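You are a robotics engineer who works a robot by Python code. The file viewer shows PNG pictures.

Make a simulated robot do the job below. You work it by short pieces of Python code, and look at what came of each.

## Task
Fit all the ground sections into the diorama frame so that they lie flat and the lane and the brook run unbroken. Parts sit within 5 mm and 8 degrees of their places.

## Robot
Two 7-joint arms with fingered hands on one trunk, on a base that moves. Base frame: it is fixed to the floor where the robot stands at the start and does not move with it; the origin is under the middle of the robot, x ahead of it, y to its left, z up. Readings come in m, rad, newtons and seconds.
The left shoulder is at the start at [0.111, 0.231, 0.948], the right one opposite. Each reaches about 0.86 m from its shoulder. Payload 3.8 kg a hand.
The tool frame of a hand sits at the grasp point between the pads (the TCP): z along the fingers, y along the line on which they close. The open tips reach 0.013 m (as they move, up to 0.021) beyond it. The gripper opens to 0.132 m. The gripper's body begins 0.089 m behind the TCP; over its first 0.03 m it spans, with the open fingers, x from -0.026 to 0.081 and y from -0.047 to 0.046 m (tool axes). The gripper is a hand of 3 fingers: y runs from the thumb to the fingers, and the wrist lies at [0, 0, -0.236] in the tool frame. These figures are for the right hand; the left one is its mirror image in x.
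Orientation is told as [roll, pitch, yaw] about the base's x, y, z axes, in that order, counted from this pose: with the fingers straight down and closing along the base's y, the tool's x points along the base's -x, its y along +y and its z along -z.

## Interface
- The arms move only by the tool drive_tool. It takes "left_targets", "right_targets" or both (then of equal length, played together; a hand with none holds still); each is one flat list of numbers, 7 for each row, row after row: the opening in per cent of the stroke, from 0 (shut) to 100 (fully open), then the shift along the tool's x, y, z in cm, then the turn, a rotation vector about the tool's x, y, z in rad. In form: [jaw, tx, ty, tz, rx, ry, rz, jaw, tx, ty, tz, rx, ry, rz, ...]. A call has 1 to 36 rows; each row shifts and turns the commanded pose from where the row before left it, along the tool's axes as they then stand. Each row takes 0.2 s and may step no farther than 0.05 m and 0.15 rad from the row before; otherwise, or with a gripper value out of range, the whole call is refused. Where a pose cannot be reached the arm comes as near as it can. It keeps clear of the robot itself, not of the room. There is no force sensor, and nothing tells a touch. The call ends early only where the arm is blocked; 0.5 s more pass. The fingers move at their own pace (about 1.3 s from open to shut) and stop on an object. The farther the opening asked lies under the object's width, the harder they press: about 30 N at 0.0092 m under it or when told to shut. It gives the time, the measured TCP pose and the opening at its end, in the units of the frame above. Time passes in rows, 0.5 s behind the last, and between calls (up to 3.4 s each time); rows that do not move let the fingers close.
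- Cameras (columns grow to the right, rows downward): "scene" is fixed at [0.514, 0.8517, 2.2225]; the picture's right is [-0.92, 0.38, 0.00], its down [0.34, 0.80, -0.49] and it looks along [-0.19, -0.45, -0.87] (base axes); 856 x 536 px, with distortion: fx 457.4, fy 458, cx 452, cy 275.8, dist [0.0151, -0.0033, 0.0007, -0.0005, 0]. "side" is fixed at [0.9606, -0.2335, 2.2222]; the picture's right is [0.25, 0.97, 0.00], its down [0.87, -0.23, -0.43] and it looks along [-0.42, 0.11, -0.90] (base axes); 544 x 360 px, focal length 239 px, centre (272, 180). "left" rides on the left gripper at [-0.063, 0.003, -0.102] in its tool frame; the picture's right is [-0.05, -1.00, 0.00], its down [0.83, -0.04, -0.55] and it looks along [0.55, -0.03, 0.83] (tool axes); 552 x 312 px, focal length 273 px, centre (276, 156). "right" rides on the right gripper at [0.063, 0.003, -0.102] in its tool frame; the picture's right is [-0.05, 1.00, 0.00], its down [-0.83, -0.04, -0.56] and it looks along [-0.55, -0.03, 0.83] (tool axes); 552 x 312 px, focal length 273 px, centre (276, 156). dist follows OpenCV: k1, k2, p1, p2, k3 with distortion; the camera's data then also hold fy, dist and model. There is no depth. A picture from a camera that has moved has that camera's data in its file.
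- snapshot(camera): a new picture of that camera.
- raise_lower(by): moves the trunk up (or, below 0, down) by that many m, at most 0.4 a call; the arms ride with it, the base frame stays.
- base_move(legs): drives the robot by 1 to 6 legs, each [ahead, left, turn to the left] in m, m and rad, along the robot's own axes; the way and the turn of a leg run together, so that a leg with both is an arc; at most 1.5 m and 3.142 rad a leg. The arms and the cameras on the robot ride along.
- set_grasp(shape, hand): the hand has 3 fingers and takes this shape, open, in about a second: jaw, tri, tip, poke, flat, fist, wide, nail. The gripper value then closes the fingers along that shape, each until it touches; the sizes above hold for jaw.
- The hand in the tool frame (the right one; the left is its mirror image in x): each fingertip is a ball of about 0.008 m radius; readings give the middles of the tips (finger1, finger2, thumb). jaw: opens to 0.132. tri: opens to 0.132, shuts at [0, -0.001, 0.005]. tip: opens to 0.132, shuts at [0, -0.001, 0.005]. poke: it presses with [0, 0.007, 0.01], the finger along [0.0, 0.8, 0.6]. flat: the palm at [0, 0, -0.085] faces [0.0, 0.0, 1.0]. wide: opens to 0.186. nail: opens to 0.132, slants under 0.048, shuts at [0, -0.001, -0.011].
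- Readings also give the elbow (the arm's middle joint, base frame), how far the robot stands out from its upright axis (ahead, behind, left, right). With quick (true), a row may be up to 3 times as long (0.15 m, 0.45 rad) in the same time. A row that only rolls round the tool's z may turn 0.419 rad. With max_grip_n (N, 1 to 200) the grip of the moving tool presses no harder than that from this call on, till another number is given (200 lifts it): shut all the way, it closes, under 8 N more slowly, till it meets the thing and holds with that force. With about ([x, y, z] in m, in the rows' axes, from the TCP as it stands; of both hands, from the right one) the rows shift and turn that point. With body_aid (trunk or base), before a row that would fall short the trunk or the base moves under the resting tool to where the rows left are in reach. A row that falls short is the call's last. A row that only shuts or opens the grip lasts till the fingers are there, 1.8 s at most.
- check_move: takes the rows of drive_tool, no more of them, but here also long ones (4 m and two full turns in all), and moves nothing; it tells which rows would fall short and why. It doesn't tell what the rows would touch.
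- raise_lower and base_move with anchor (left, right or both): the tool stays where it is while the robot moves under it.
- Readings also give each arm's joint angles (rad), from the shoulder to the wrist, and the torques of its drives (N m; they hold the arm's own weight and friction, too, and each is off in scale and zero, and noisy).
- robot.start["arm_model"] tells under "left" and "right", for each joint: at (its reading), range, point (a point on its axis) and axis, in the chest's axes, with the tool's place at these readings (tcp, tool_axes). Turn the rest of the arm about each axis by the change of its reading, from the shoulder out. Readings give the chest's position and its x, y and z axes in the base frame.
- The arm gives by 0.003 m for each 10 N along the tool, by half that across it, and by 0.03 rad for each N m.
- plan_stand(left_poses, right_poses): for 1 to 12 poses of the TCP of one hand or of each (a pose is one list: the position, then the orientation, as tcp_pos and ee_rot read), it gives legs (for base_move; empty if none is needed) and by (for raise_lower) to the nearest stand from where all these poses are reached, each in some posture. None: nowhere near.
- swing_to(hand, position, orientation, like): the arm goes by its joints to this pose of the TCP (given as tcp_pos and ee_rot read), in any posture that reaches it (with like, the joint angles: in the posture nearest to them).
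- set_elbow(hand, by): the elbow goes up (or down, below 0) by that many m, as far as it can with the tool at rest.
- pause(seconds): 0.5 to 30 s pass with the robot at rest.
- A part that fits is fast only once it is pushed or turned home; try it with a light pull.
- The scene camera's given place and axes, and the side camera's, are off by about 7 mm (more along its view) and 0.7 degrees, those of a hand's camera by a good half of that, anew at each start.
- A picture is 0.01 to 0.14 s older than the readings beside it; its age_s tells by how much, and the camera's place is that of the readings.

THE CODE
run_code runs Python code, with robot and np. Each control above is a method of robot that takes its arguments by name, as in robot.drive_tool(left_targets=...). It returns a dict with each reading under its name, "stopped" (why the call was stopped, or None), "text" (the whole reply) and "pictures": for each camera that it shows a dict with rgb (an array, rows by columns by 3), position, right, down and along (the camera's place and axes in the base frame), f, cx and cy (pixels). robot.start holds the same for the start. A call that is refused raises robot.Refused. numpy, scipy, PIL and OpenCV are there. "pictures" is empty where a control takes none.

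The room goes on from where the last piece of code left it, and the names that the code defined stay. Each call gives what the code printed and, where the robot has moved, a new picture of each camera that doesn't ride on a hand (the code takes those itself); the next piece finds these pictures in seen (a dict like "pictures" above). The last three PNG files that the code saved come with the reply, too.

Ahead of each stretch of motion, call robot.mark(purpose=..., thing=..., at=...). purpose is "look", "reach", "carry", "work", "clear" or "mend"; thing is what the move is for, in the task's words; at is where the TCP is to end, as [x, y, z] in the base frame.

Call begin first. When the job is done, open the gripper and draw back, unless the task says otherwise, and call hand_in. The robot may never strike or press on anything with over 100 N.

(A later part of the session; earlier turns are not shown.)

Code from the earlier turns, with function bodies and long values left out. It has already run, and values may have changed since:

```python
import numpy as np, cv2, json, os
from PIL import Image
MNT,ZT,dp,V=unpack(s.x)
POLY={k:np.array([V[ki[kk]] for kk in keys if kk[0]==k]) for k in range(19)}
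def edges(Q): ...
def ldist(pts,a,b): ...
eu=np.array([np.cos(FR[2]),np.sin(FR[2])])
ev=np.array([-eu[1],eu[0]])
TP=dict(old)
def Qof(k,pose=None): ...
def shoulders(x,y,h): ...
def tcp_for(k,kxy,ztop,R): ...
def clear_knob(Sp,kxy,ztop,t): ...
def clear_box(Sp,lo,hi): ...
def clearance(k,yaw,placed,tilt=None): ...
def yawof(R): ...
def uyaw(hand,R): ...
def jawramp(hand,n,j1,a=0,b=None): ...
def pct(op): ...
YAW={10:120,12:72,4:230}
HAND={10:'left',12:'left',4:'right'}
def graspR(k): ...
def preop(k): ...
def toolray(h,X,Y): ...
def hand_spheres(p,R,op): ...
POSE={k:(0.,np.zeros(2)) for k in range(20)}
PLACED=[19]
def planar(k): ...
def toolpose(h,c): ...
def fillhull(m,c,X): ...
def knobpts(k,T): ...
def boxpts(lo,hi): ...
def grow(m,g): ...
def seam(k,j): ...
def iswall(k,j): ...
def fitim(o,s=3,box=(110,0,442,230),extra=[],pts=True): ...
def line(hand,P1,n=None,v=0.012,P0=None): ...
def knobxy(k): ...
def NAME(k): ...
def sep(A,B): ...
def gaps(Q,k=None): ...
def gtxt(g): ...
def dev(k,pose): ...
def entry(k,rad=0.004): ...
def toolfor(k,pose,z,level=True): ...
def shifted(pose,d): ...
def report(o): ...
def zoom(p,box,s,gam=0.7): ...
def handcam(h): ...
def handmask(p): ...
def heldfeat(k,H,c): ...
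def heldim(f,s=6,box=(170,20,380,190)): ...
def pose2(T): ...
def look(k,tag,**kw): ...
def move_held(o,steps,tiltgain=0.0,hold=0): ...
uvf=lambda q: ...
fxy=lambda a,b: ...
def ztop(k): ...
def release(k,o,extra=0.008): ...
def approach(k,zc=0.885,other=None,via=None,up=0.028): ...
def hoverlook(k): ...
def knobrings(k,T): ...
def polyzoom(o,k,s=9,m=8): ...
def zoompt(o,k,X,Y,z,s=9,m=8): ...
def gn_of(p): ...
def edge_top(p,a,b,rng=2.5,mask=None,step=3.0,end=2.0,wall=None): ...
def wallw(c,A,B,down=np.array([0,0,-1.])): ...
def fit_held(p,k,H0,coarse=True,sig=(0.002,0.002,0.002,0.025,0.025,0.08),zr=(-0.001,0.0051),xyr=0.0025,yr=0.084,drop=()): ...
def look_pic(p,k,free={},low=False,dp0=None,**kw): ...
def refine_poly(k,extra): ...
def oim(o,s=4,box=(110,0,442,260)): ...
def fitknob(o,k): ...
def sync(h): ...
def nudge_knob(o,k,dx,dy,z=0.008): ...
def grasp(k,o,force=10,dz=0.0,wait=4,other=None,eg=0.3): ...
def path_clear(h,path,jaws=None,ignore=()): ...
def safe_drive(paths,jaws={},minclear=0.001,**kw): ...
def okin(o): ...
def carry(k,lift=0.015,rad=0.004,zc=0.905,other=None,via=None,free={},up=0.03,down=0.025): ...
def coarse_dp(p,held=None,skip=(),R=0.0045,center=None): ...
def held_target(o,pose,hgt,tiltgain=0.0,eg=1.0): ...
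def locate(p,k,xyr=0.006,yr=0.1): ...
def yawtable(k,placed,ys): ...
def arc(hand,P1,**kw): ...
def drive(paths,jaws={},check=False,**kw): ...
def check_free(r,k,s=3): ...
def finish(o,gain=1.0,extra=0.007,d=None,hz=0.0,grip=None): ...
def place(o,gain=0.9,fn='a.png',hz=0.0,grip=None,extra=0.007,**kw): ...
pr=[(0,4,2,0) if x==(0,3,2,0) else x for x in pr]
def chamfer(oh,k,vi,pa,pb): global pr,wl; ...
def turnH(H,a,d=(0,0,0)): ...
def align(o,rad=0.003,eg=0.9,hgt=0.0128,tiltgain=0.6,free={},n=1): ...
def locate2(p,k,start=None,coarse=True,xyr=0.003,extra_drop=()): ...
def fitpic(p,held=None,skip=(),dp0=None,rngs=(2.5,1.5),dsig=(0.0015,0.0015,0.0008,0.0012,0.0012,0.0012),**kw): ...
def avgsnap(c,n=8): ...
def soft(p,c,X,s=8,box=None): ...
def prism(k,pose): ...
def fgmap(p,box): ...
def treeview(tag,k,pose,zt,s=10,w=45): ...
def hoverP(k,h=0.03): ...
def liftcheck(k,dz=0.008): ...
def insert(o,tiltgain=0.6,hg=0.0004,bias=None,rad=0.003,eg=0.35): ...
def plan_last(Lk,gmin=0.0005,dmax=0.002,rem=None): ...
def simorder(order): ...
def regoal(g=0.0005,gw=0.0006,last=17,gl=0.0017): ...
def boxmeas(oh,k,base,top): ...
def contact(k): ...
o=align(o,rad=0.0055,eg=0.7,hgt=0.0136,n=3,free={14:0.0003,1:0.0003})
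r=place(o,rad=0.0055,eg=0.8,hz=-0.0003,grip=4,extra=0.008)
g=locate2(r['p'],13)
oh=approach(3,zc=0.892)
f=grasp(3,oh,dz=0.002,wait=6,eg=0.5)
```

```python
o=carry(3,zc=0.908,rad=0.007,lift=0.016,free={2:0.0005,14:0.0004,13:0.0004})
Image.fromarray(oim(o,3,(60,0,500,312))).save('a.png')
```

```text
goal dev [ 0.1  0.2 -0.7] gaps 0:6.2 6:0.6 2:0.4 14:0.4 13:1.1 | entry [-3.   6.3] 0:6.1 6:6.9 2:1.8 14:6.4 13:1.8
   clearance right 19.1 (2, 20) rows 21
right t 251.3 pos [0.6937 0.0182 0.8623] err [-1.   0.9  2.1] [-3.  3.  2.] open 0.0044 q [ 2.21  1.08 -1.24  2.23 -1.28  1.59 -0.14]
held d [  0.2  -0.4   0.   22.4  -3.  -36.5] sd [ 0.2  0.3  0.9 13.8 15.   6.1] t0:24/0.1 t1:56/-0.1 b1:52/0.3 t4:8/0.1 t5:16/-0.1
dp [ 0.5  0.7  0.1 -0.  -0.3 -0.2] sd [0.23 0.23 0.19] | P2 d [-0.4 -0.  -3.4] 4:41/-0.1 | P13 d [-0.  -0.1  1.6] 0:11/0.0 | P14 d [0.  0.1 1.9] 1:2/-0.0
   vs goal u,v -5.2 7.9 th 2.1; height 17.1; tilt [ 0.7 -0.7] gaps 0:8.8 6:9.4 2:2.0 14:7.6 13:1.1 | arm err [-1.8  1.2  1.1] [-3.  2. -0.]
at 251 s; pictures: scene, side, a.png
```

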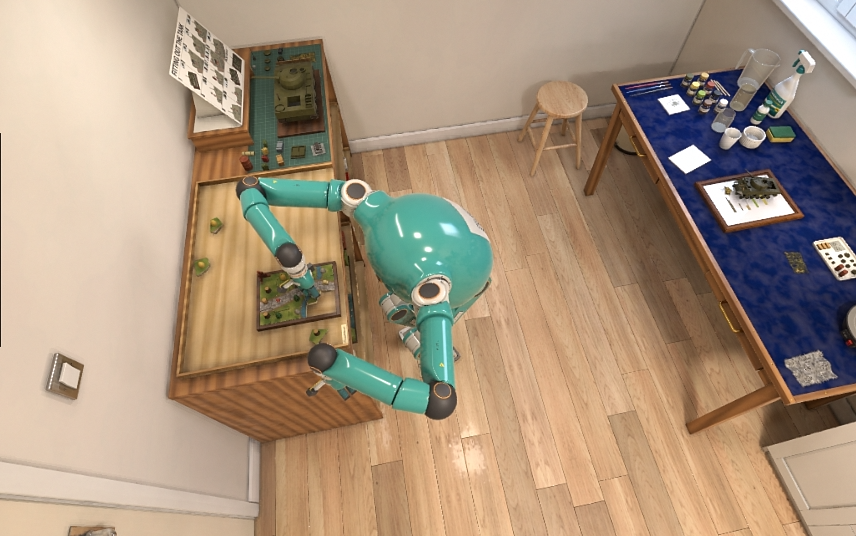

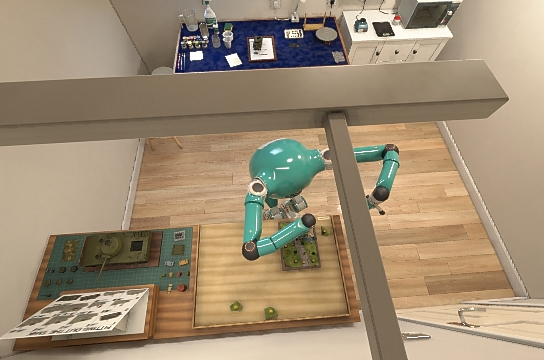

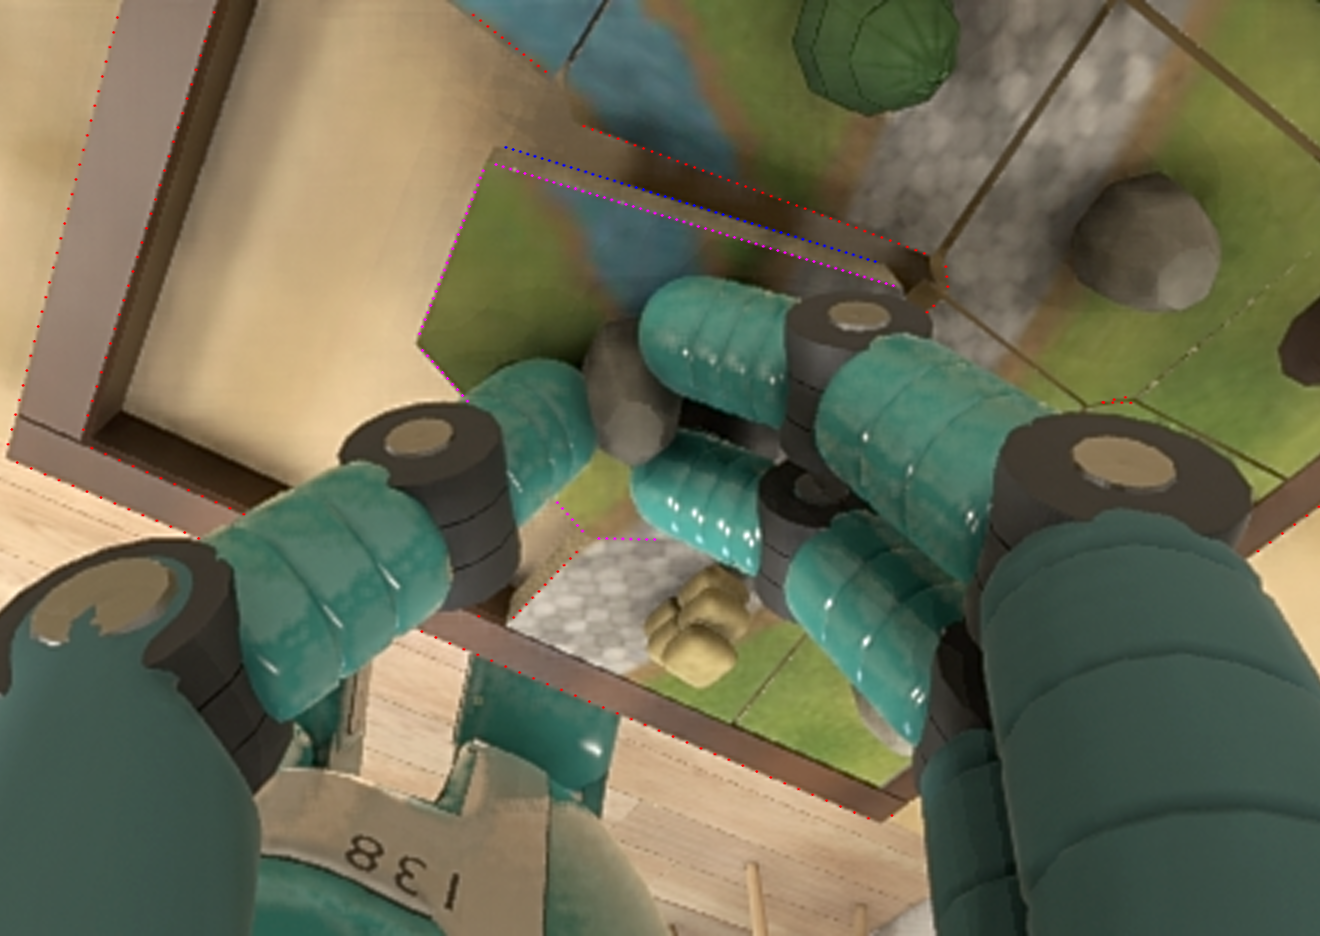

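```python
r=place(o,rad=0.009,eg=0.7,bias=-ev*0.0006,hz=-0.0003,grip=4)
g=locate2(r['p'],3);POSE[3]=g['pose']
```

```text
entry gaps 0:6.8 6:9.2 2:2.2 14:8.0 13:1.8 goal gaps 0:6.7 6:0.7 2:0.5 14:-0.2 13:0.6
right t 252.8 pos [0.6955 0.009  0.8433] err [-1.8  0.5 -0.4] [ 2. -0.  3.] open 0.0047 q [ 2.17  1.1  -1.25  2.26 -1.34  1.57 -0.11]
held d [ 0.1  0.1  0.  -1.5  0.  -5.2] sd [0.3 0.2 0.4 9.3 9.4 8. ] t0:24/-0.0 t5:17/0.0
dp [-0.5  0.4 -0.6  0.5 -0.1  0.1] sd [0.21 0.2  0.16]
   vs goal u,v -0.1 0.1 th 0.4; height -0.4; tilt [ 0.2 -0.4] gaps 0:6.5 6:0.8 2:0.3 14:0.1 13:0.6 | arm err [-1.5  1.4  0.2] [2. 1. 2.]
open 0.0182 dp [ 0.2 -0.5 -1.3 -0.4 -0.5 -0.3] sd [0.25 0.22 0.18] | P3 d [ 0.5 -0.2  7.9] 0:20/-0.0 5:14/0.0
   placed: dev [ 0.2 -0.3 -0.4] gaps 0:6.7 6:0.2 2:-0.2 14:-0.1 13:1.0
held d [ 0.1  0.   0.  -0.  -0.  -1.4] sd [0.2 0.1 0.3 3.  3.  7.1] t0:24/0.0 t5:17/-0.0
   dev [ 0.3 -0.3 -0.3] 0:6.6 6:0.1 2:-0.3 14:-0.0 13:1.1
at 255 s; pictures: scene, side, a.png
```

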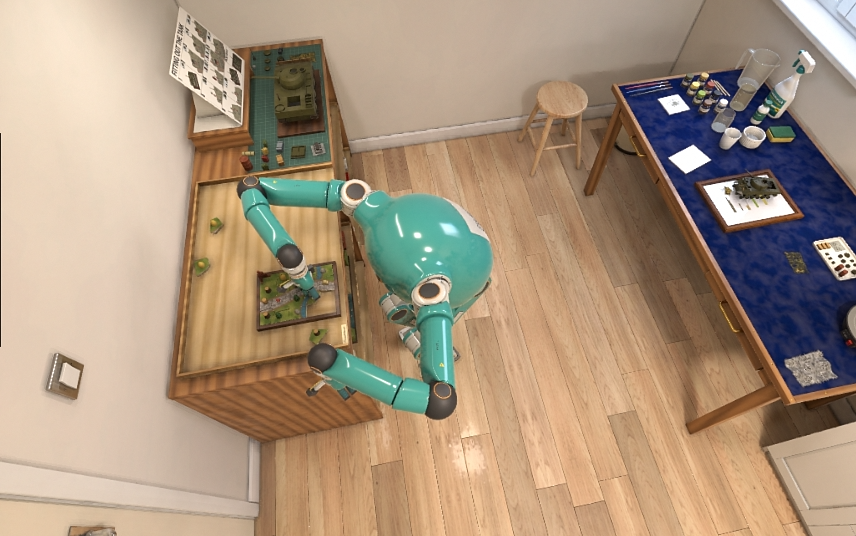

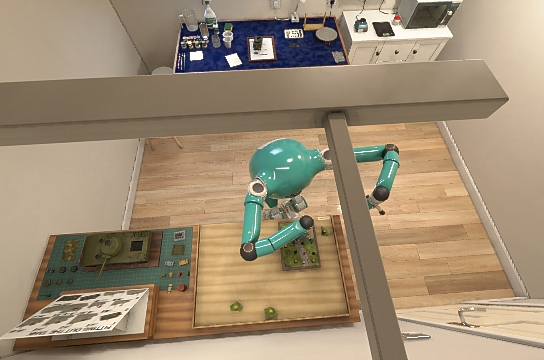

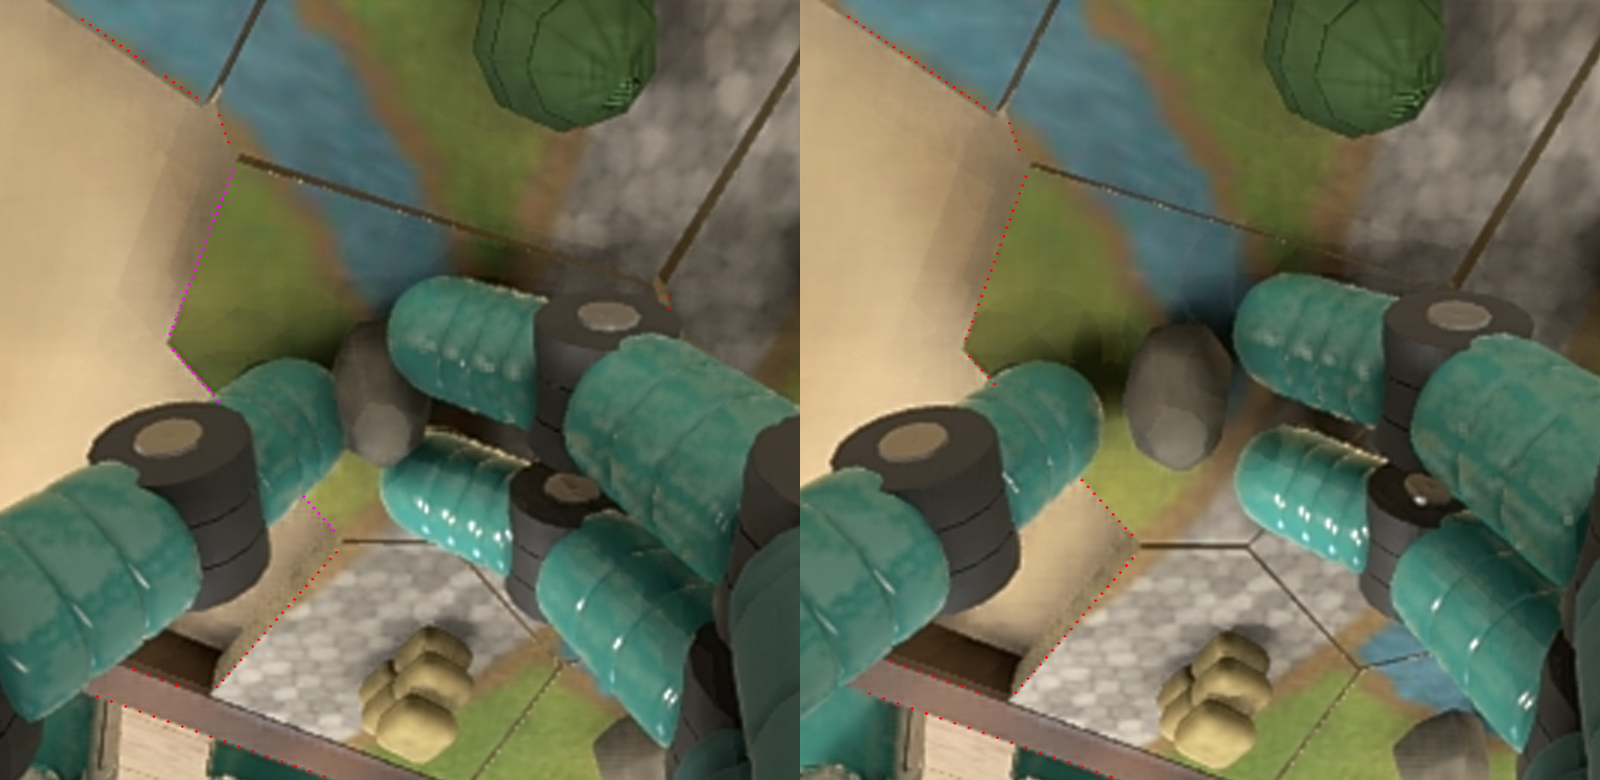

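```python
YAW[15]=160;HAND[15]='right'
oh=approach(15,zc=0.915)
Image.fromarray(np.hstack([fitim(oh,4,(150,0,400,200),knobrings(15,oh['Ts'][15]))])).save('a.png')
Image.fromarray(polyzoom(oh,15)).save('b.png')
```

```text
clearance right 7.3 (14, 0) rows 16
right t 258.1 pos [ 1.0337 -0.2548  0.8664] err [ 0.5 -1.7  0.9] [ 3. -1. -2.] open 0.0268 q [ 2.06  1.21 -1.28  0.83 -1.5   1.71 -0.9 ]
dp [ 2.2  0.8  0.4  0.4 -0.3  0.5] sd [0.37 0.36 0.3 ] | P15 d [ 0.2 -0.2 -6.1] 0:39/-0.1 1:18/0.1 3:7/-0.1 4:12/-0.0 5:20/0.2
P15 vertex change mm [0.2 0.2 0.7 0.5 0.2 0.1] | close res 0:47/-0.1 1:21/-0.0 3:9/-0.1 4:14/-0.0 5:25/0.0
   arm err [-0.1 -1.5  0.1]
at 258 s; pictures: scene, side, a.png, b.png
```

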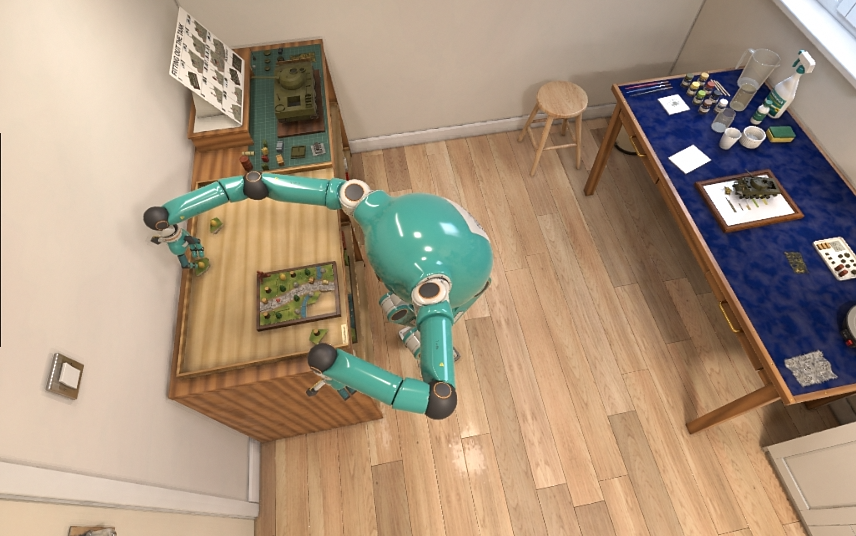

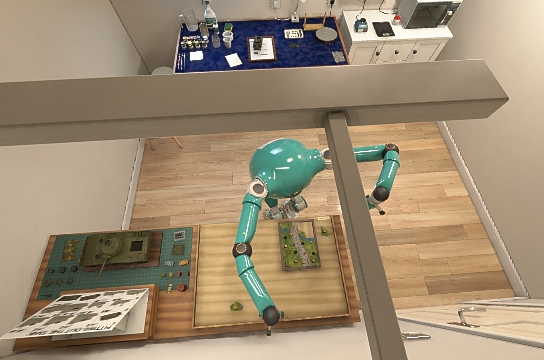

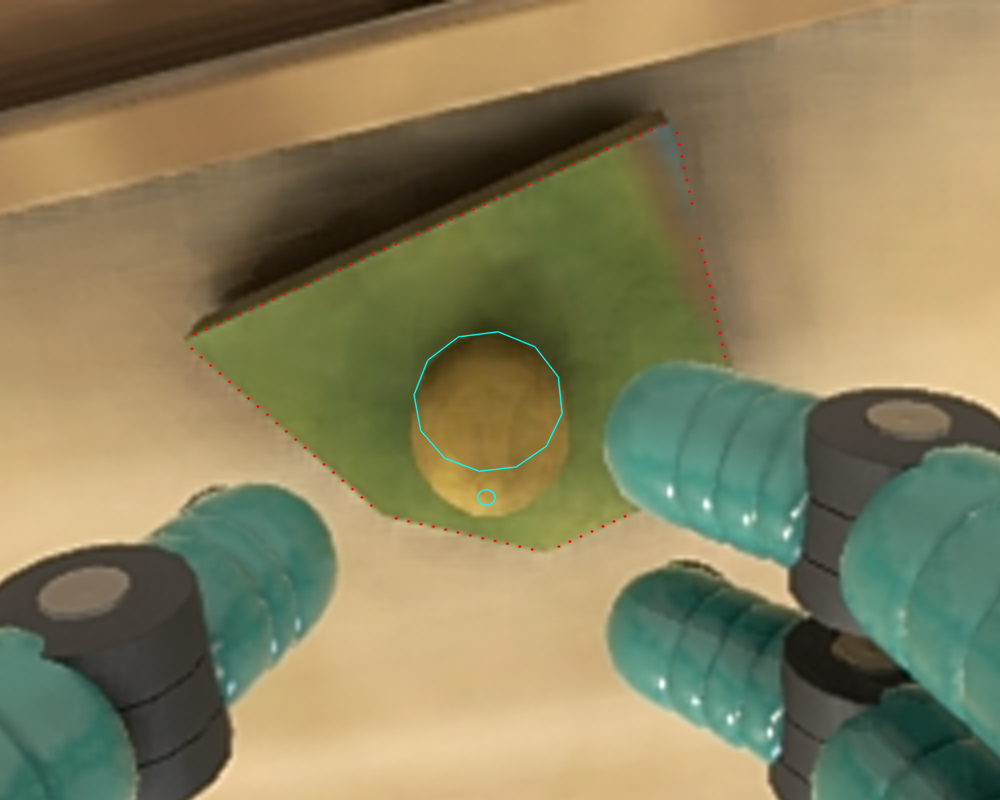

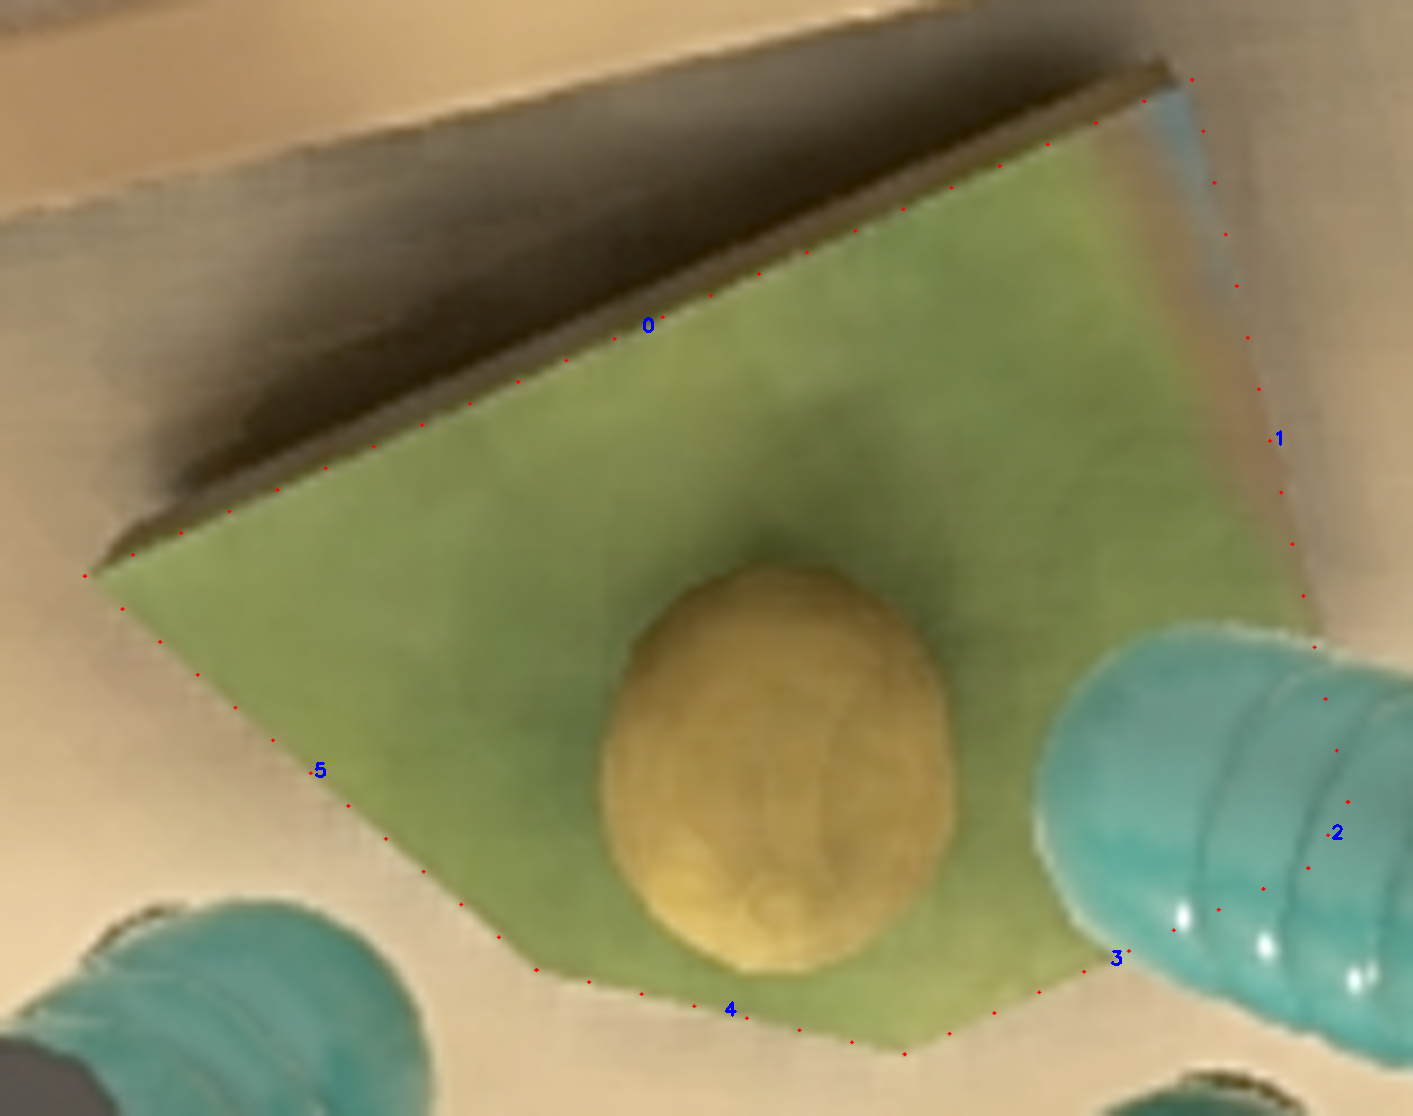

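```python
POLY[15][1]=zoompt(oh,15,1185,83,ZT);POLY[15][2]=zoompt(oh,15,1362,790,ZT)
print([(x[0],x[2],(ldist(np.array(edges(Qof(x[2],TP))[x[3]]),*edges(Qof(x[0],TP))[x[1]])*1000).round(1).tolist()) for x in pr if 15 in(x[0],x[2])])
nudge_knob(oh,15,0.3,0.5,0.008)
f=grasp(15,oh,dz=0.0013,wait=6,eg=0.5)
Image.fromarray(heldim(f,4,(150,0,400,200))).save('a.png')
```

```text
[(0, 15, [0.3, 0.8]), (3, 15, [1.0, 0.7]), (11, 15, [0.7, 0.9]), (15, 17, [1.2, 1.2])]
   clearance right 21.0 ('tray', 4) rows 11
right t 261.4 pos [ 1.0336 -0.2533  0.8369] err [ 0.4 -0.5  0.4] [ 3. -1. -2.] open 0.0111 q [ 2.    1.21 -1.28  0.87 -1.5   1.66 -0.88]
tips [[0.0121, 0.0116, 0.005], [-0.012, 0.0131, 0.0052], [0.0001, -0.0146, 0.0039]]
held d [-0.8 -1.  -0.9 11.4 -6.9 -3.4] sd [ 0.1  0.2  0.4 16.4 11.1  6.4] t0:63/-0.1 b0:59/0.2 t1:23/-0.0 t4:3/-0.1 t5:14/-0.0
tool-target mm [-0.5  0.  -0. ] arm err [-0.6 -0.7  0.3] knob in tool [-0.4  0.7 15.2] expected open 0.0142
at 261 s; pictures: scene, side, a.png
```

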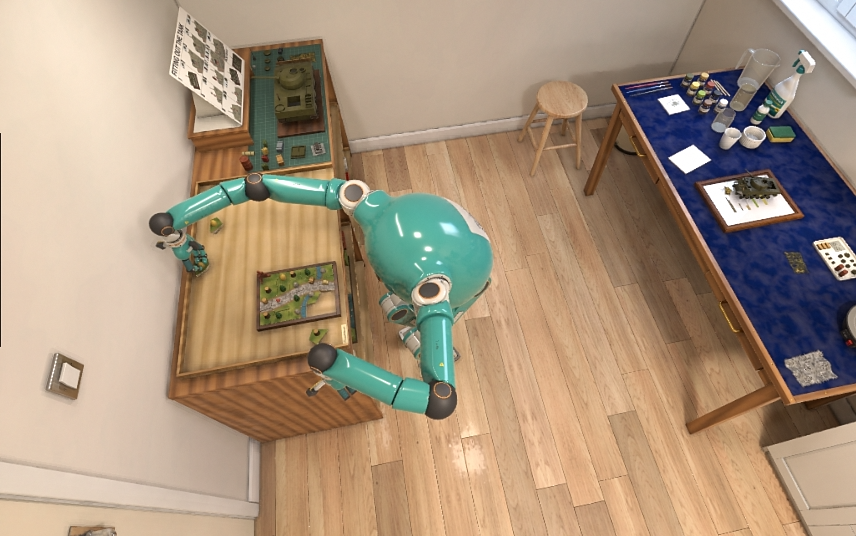

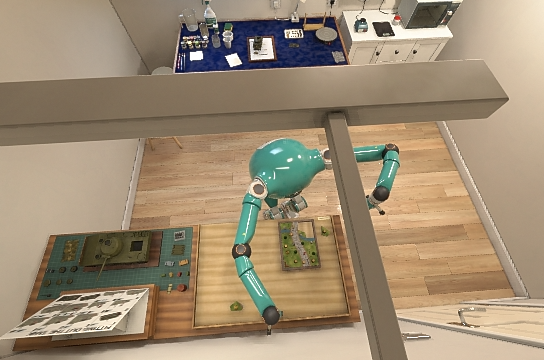

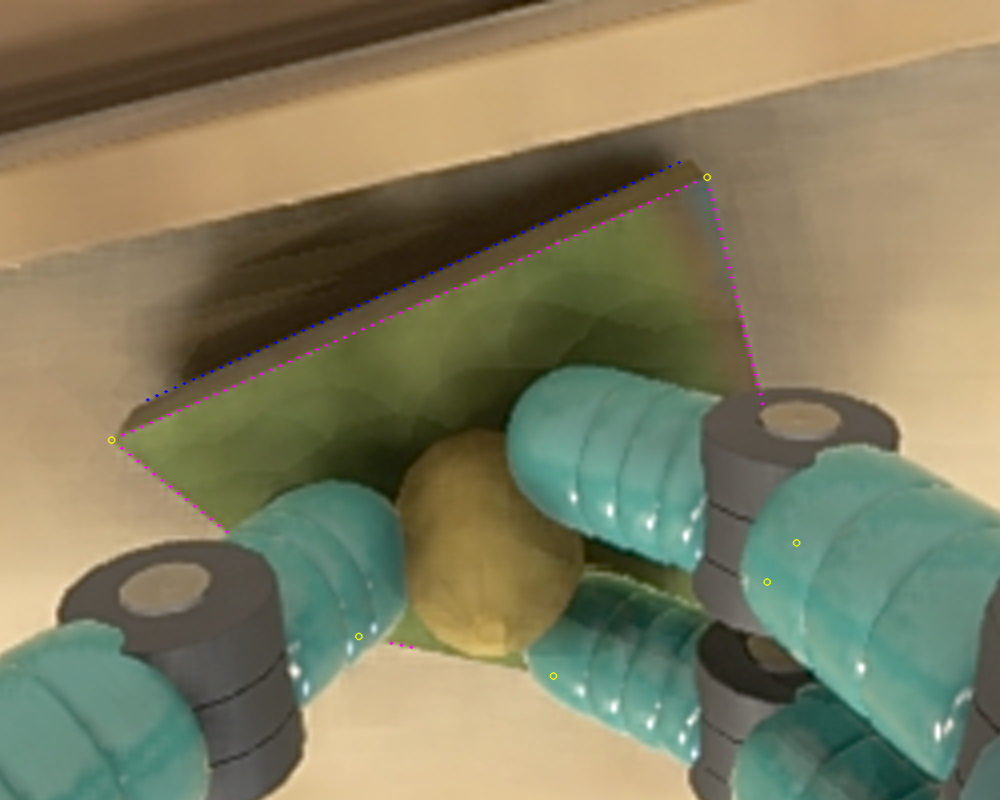

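```python
o=carry(15,zc=0.912,via=np.array([0.04,0.04]),rad=0.007,lift=0.016,up=0.034,free={0:0.0005,3:0.0004})
Image.fromarray(oim(o,3,(60,0,500,312))).save('a.png')
```

```text
goal dev [-0.8  0.7 -0.2] gaps 0:0.4 2:1.3 3:1.7 left:0.7 | entry [-3.4 -0.6] 0:3.8 2:3.3 3:1.4 left:1.3
   clearance right 10.5 ('tray', 0) rows 18
right t 265.4 pos [0.69   0.0674 0.861 ] err [-2.4  1.2  1.2] [-2. -1. -0.] open 0.011 q [ 2.21  0.91 -1.22  2.11 -1.32  1.63 -0.66]
held d [ 0.1 -0.1 -0.3  3.2 -7.1 -2.9] sd [ 0.2  0.3  0.5 21.3 12.7  7.3] t0:63/0.0 b0:59/-0.3 t1:21/0.0 t4:4/-0.1 t5:14/0.0
dp [ 0.8  1.1 -0.9  0.6 -0.2 -0.2] sd [0.3  0.19 0.32] | P0 d [-0.1  0.   0.3] 0:7/-0.0 | P3 d [-0.   0.   0.4] 5:6/0.0
   vs goal u,v -5.3 0.8 th 0.2; height 17.5; tilt [1.  0.7] gaps 0:5.6 2:5.7 3:3.0 left:-0.0 | arm err [-1.4  1.8  1.2] [-4. -1. -0.]
at 265 s; pictures: scene, side, a.png
```

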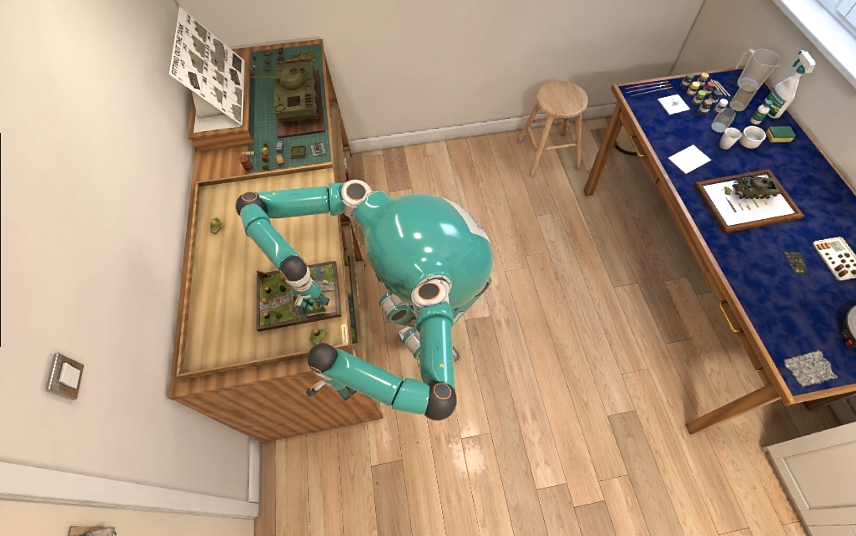

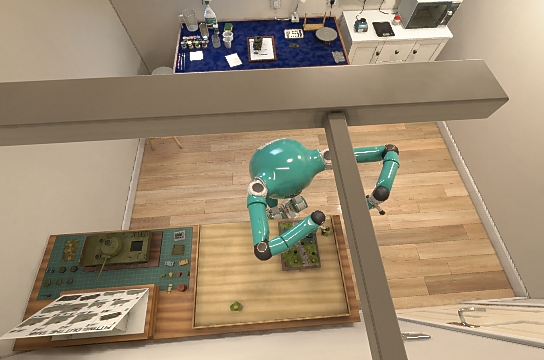

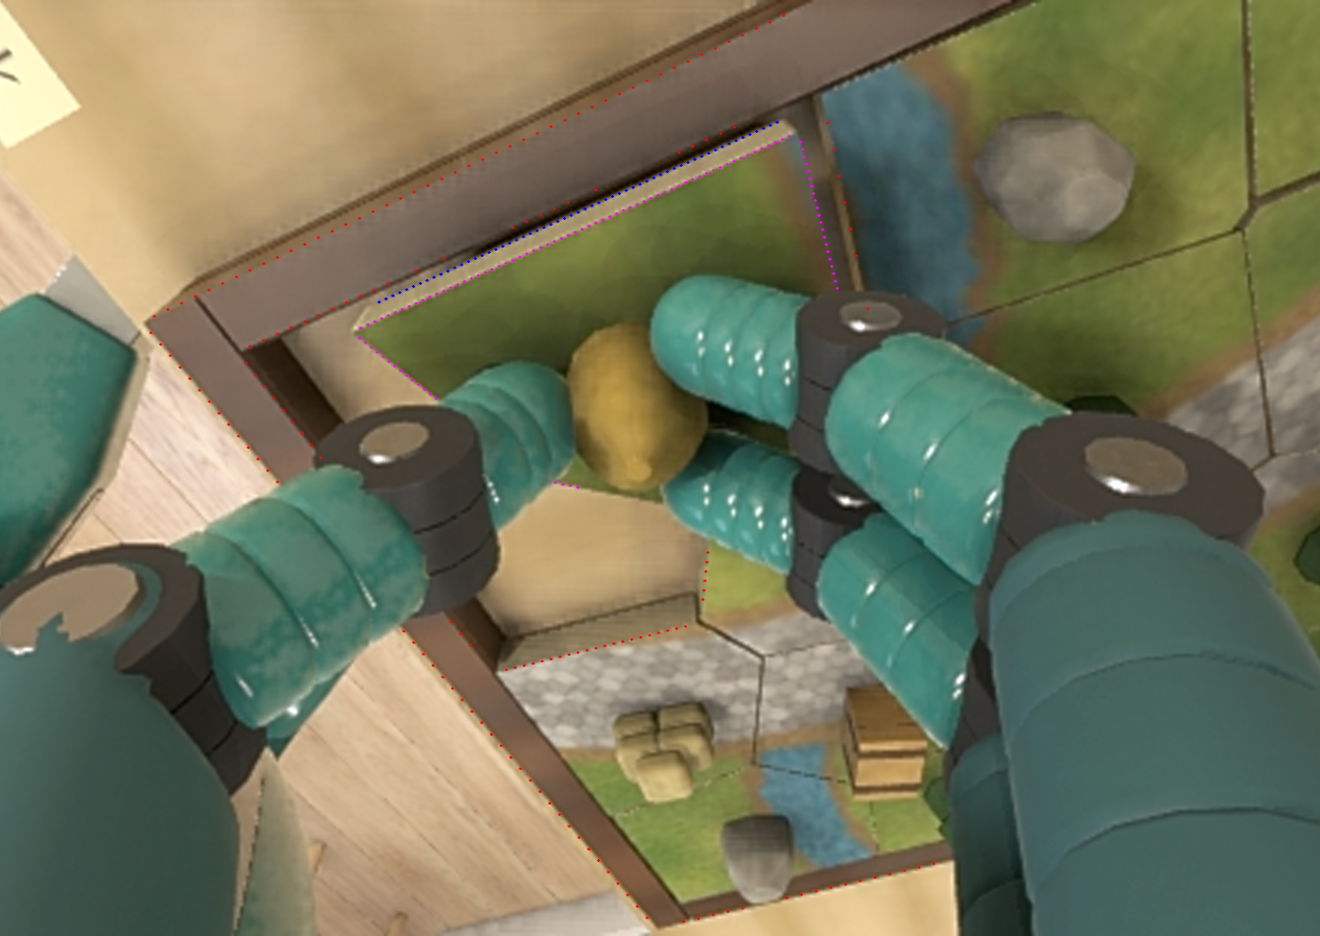

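```python
o=align(o,rad=0.007,eg=0.6,hgt=0.0136,n=2)
Image.fromarray(oim(o,3,(60,0,500,312))).save('a.png')
```

```text
right t 266.3 pos [0.6919 0.0651 0.8563] err [-0.7  0.6  0.2] [-2.  7.  3.] open 0.011 q [ 2.2   0.92 -1.22  2.13 -1.34  1.62 -0.66]
held d [ 0.  -0.  -0.   0.4 -0.8 -1.1] sd [ 0.1  0.2  0.4 16.6 11.1  6.4] t0:63/0.0 b0:59/-0.2 t1:21/0.0 t4:4/0.0 t5:14/0.0
dp [ 0.6  0.7  0.4  0.2  0.  -0.2] sd [0.25 0.22 0.29]
   vs goal u,v -3.7 -1.3 th 0.3; height 13.1; tilt [0.9 0.2] gaps 0:4.0 2:3.2 3:0.8 left:2.0 | arm err [-0.5  1.   0.5] [-2.  7.  3.]
at 266 s; pictures: scene, side, a.png
```

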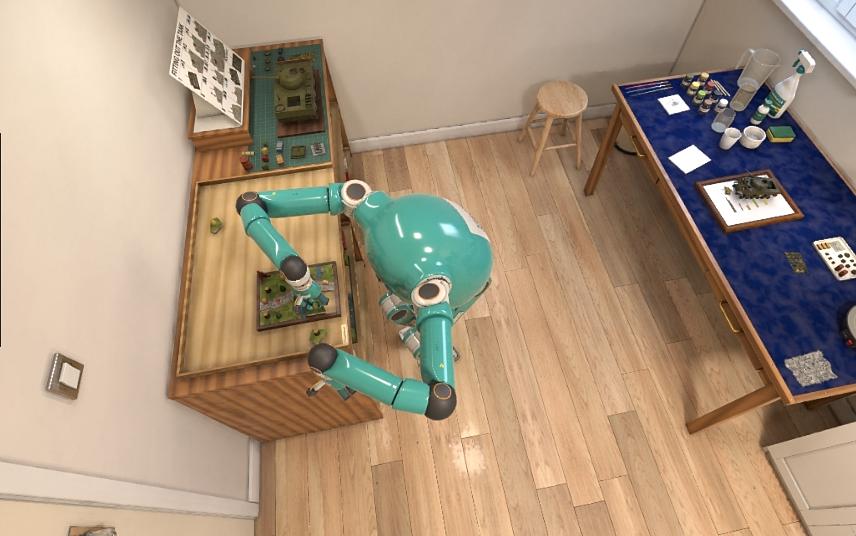

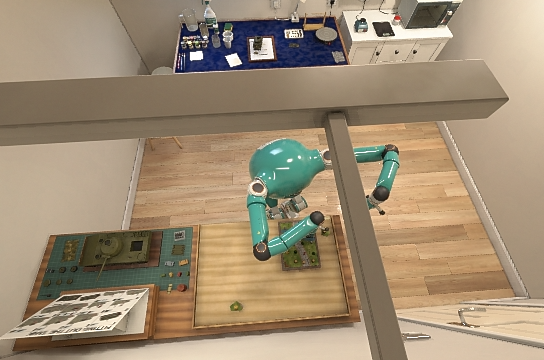

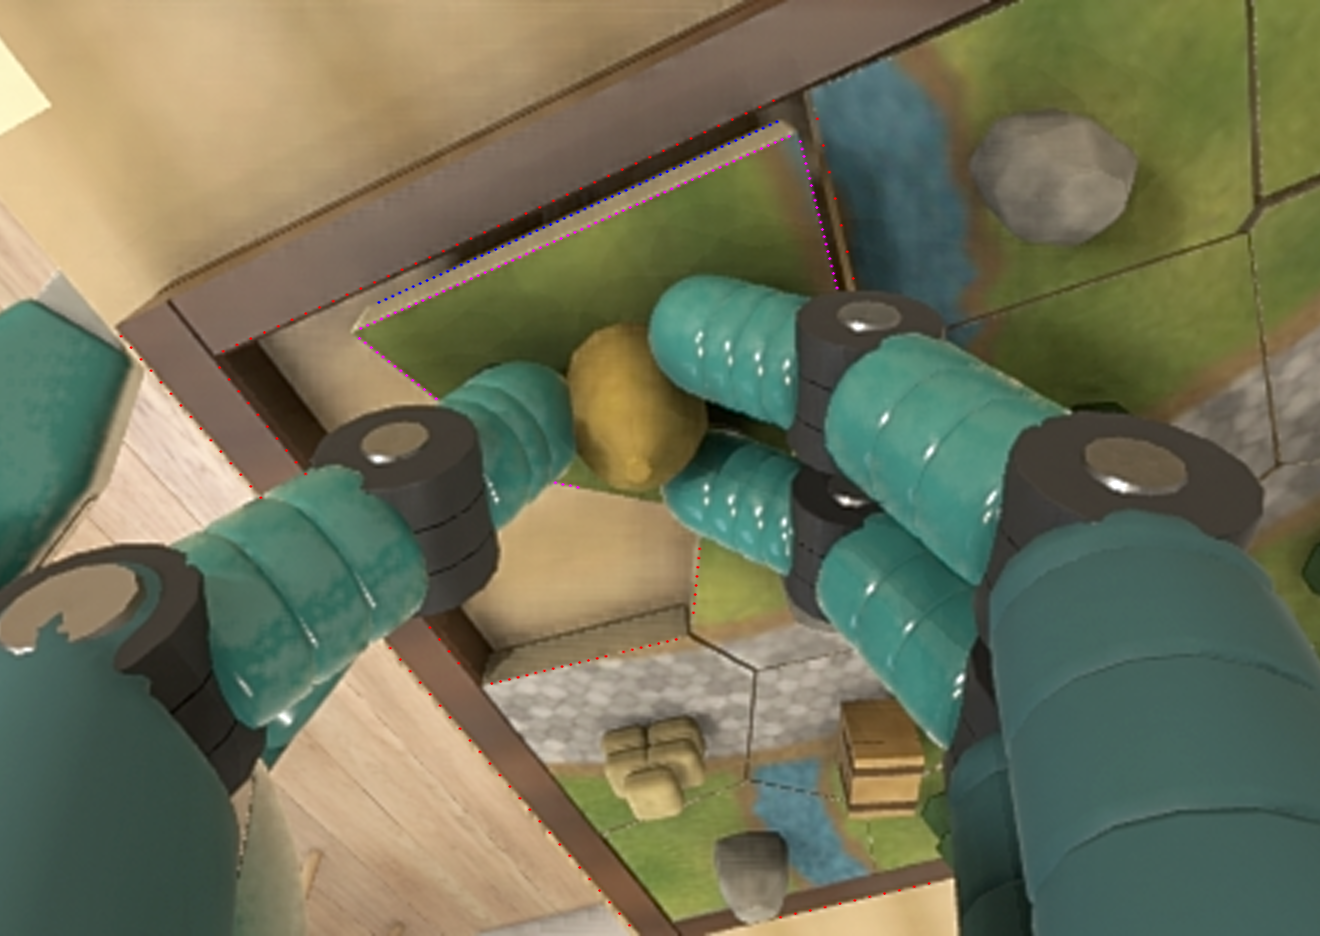

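```python
r=place(o,rad=0.007,eg=0.85,bias=eu*0.0008,hz=-0.0003,grip=4)
g=locate2(r['p'],15);POSE[15]=g['pose']
```

```text
entry gaps 0:4.3 2:3.7 3:1.4 left:1.4 goal gaps 0:-0.4 2:0.9 3:1.7 left:0.6
right t 267.8 pos [0.6965 0.0646 0.8445] err [-0.5 -0.3  1.1] [ 1.  4. -2.] open 0.0111 q [ 2.17  0.92 -1.23  2.13 -1.38  1.6  -0.66]
held d [-0.   0.  -0.   0.1 -0.3 -2.4] sd [ 0.3  0.4  0.4  9.5  9.1 13.9] t4:4/0.0 t5:14/0.0
dp [-0.4  0.1 -0.1 -0.1  0.1 -0.1] sd [0.27 0.18 0.23]
   vs goal u,v -0.5 -0.1 th -0.1; height -0.0; tilt [ 0.1 -0.1] gaps 0:0.1 2:1.1 3:1.6 left:0.7 | arm err [-1.   1.1  0. ] [ 1.  3. -1.]
open 0.0221 dp [-0.5  1.  -1.2  0.2 -0.1 -0.3] sd [0.27 0.19 0.24] | P15 d [ 0.8 -0.  -2.2] 4:6/-0.0 5:9/0.1
   placed: dev [ 0.8  0.9 -0.4] gaps 0:-1.2 2:0.4 3:1.8 left:0.4
held d [-0.1  0.4 -0.   0.   0.  -5.9] sd [0.3 0.5 0.3 3.  3.  9.6] t4:7/-0.0 t5:11/0.0
   dev [ 1.1  0.6 -0. ] 0:-1.6 2:0.1 3:1.4 left:0.9
at 270 s; pictures: scene, side, a.png
```

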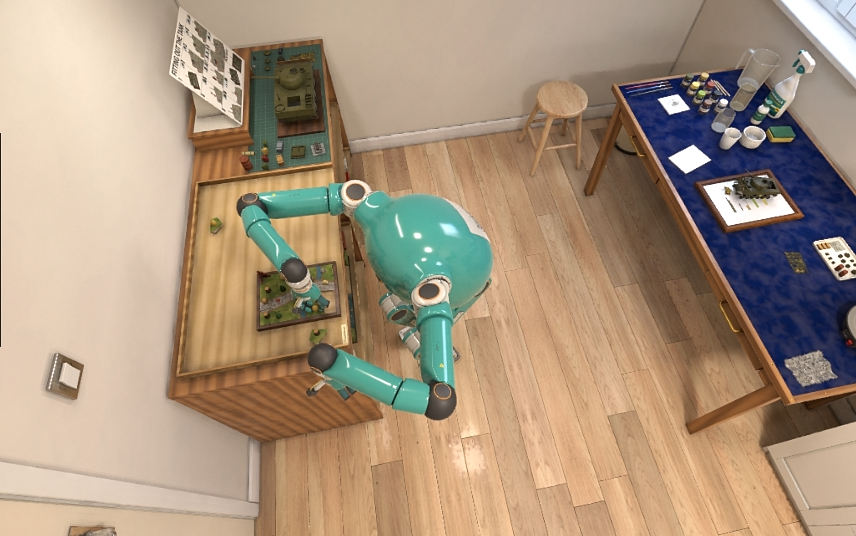

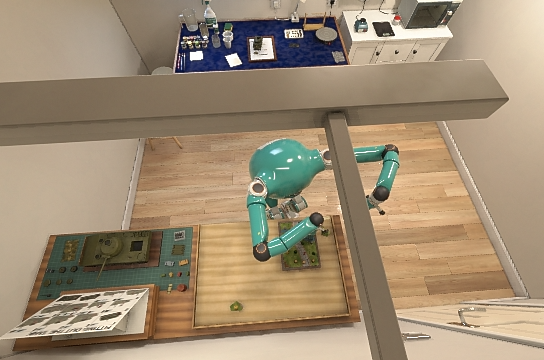

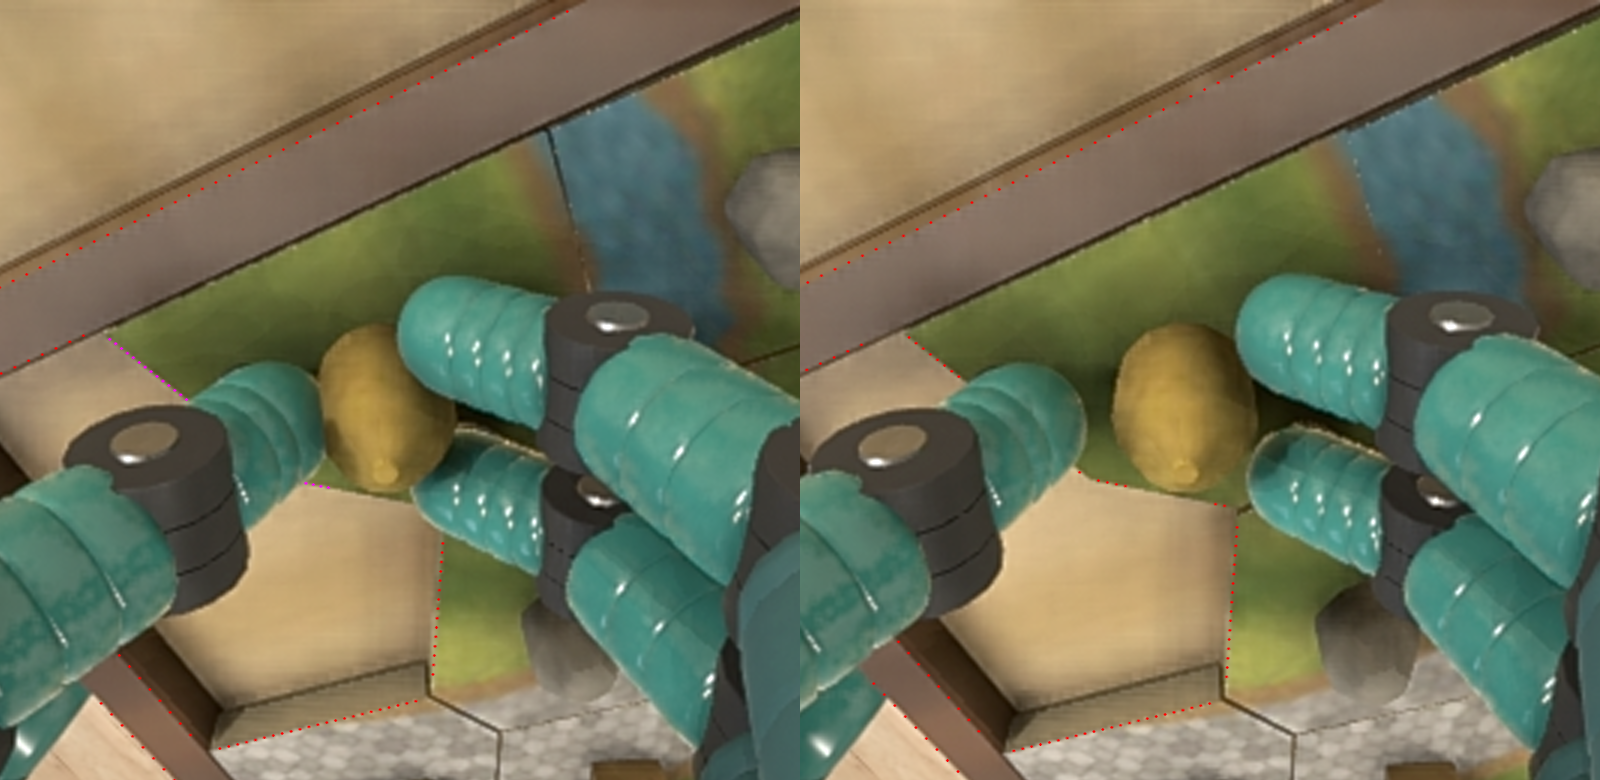

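```python
POSE[15]=pose2(r['Ts'][15]);POSE[0]=shifted(POSE[0],eu*0.0011);POSE[9]=shifted(POSE[9],eu*0.0005)
YAW[11]=0;HAND[11]='left';YAW[17]=120;HAND[17]='right'
yawtable(11,PLACED,[-20,-10,0,10]);yawtable(17,PLACED+[11],[110,115,120,125,130])
oh=approach(11,zc=0.885,other=('right',hoverP(17),0.915,preop(17)))
fitknob(oh,11)
Image.fromarray(np.hstack([fitim(oh,4,(150,0,400,200),knobrings(11,oh['Ts'][11]))])).save('a.png')
Image.fromarray(polyzoom(oh,11)).save('b.png')
```

```text
11 turn 42 -20:16/23 -10:18/20 0:16/16 10:16/12
17 turn 122 110:34/7 115:36/9 120:38/10 125:40/8 130:43/7
   clearance right 16.0 (0, 0) rows 21
   clearance left 32.9 ('tray', 16) rows 21
right t 274.1 pos [ 0.97   -0.4219  0.8648] err [ 0.  -0.2 -0.7] [ 4. -0.  1.] open 0.0257 q [ 1.98  1.58 -1.35  0.98 -1.4   1.66 -0.44]
left t 274.1 pos [0.7136 0.1484 0.8656] err [-0.5  1.3  0.1] [-0. -4. -2.] open 0.0198 q [ 2.26  0.91 -1.3   1.97 -1.32  1.59 -0.22]
dp [-0.1  1.3  0.1  0.4 -0.1 -0.1] sd [0.34 0.28 0.35] | P11 d [0.2 0.4 2.1] 0:20/0.1 1:25/0.4 2:18/0.3 3:18/-0.0
P11 vertex change mm [0.1 0.3 0.2 0.4] | close res 0:24/0.0 1:31/0.1 2:22/0.1 3:21/-0.0
   arm err [ 0.8  2.6 -0.9]
knob moved [-0.1 -0.3]
at 274 s; pictures: scene, side, a.png, b.png
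```

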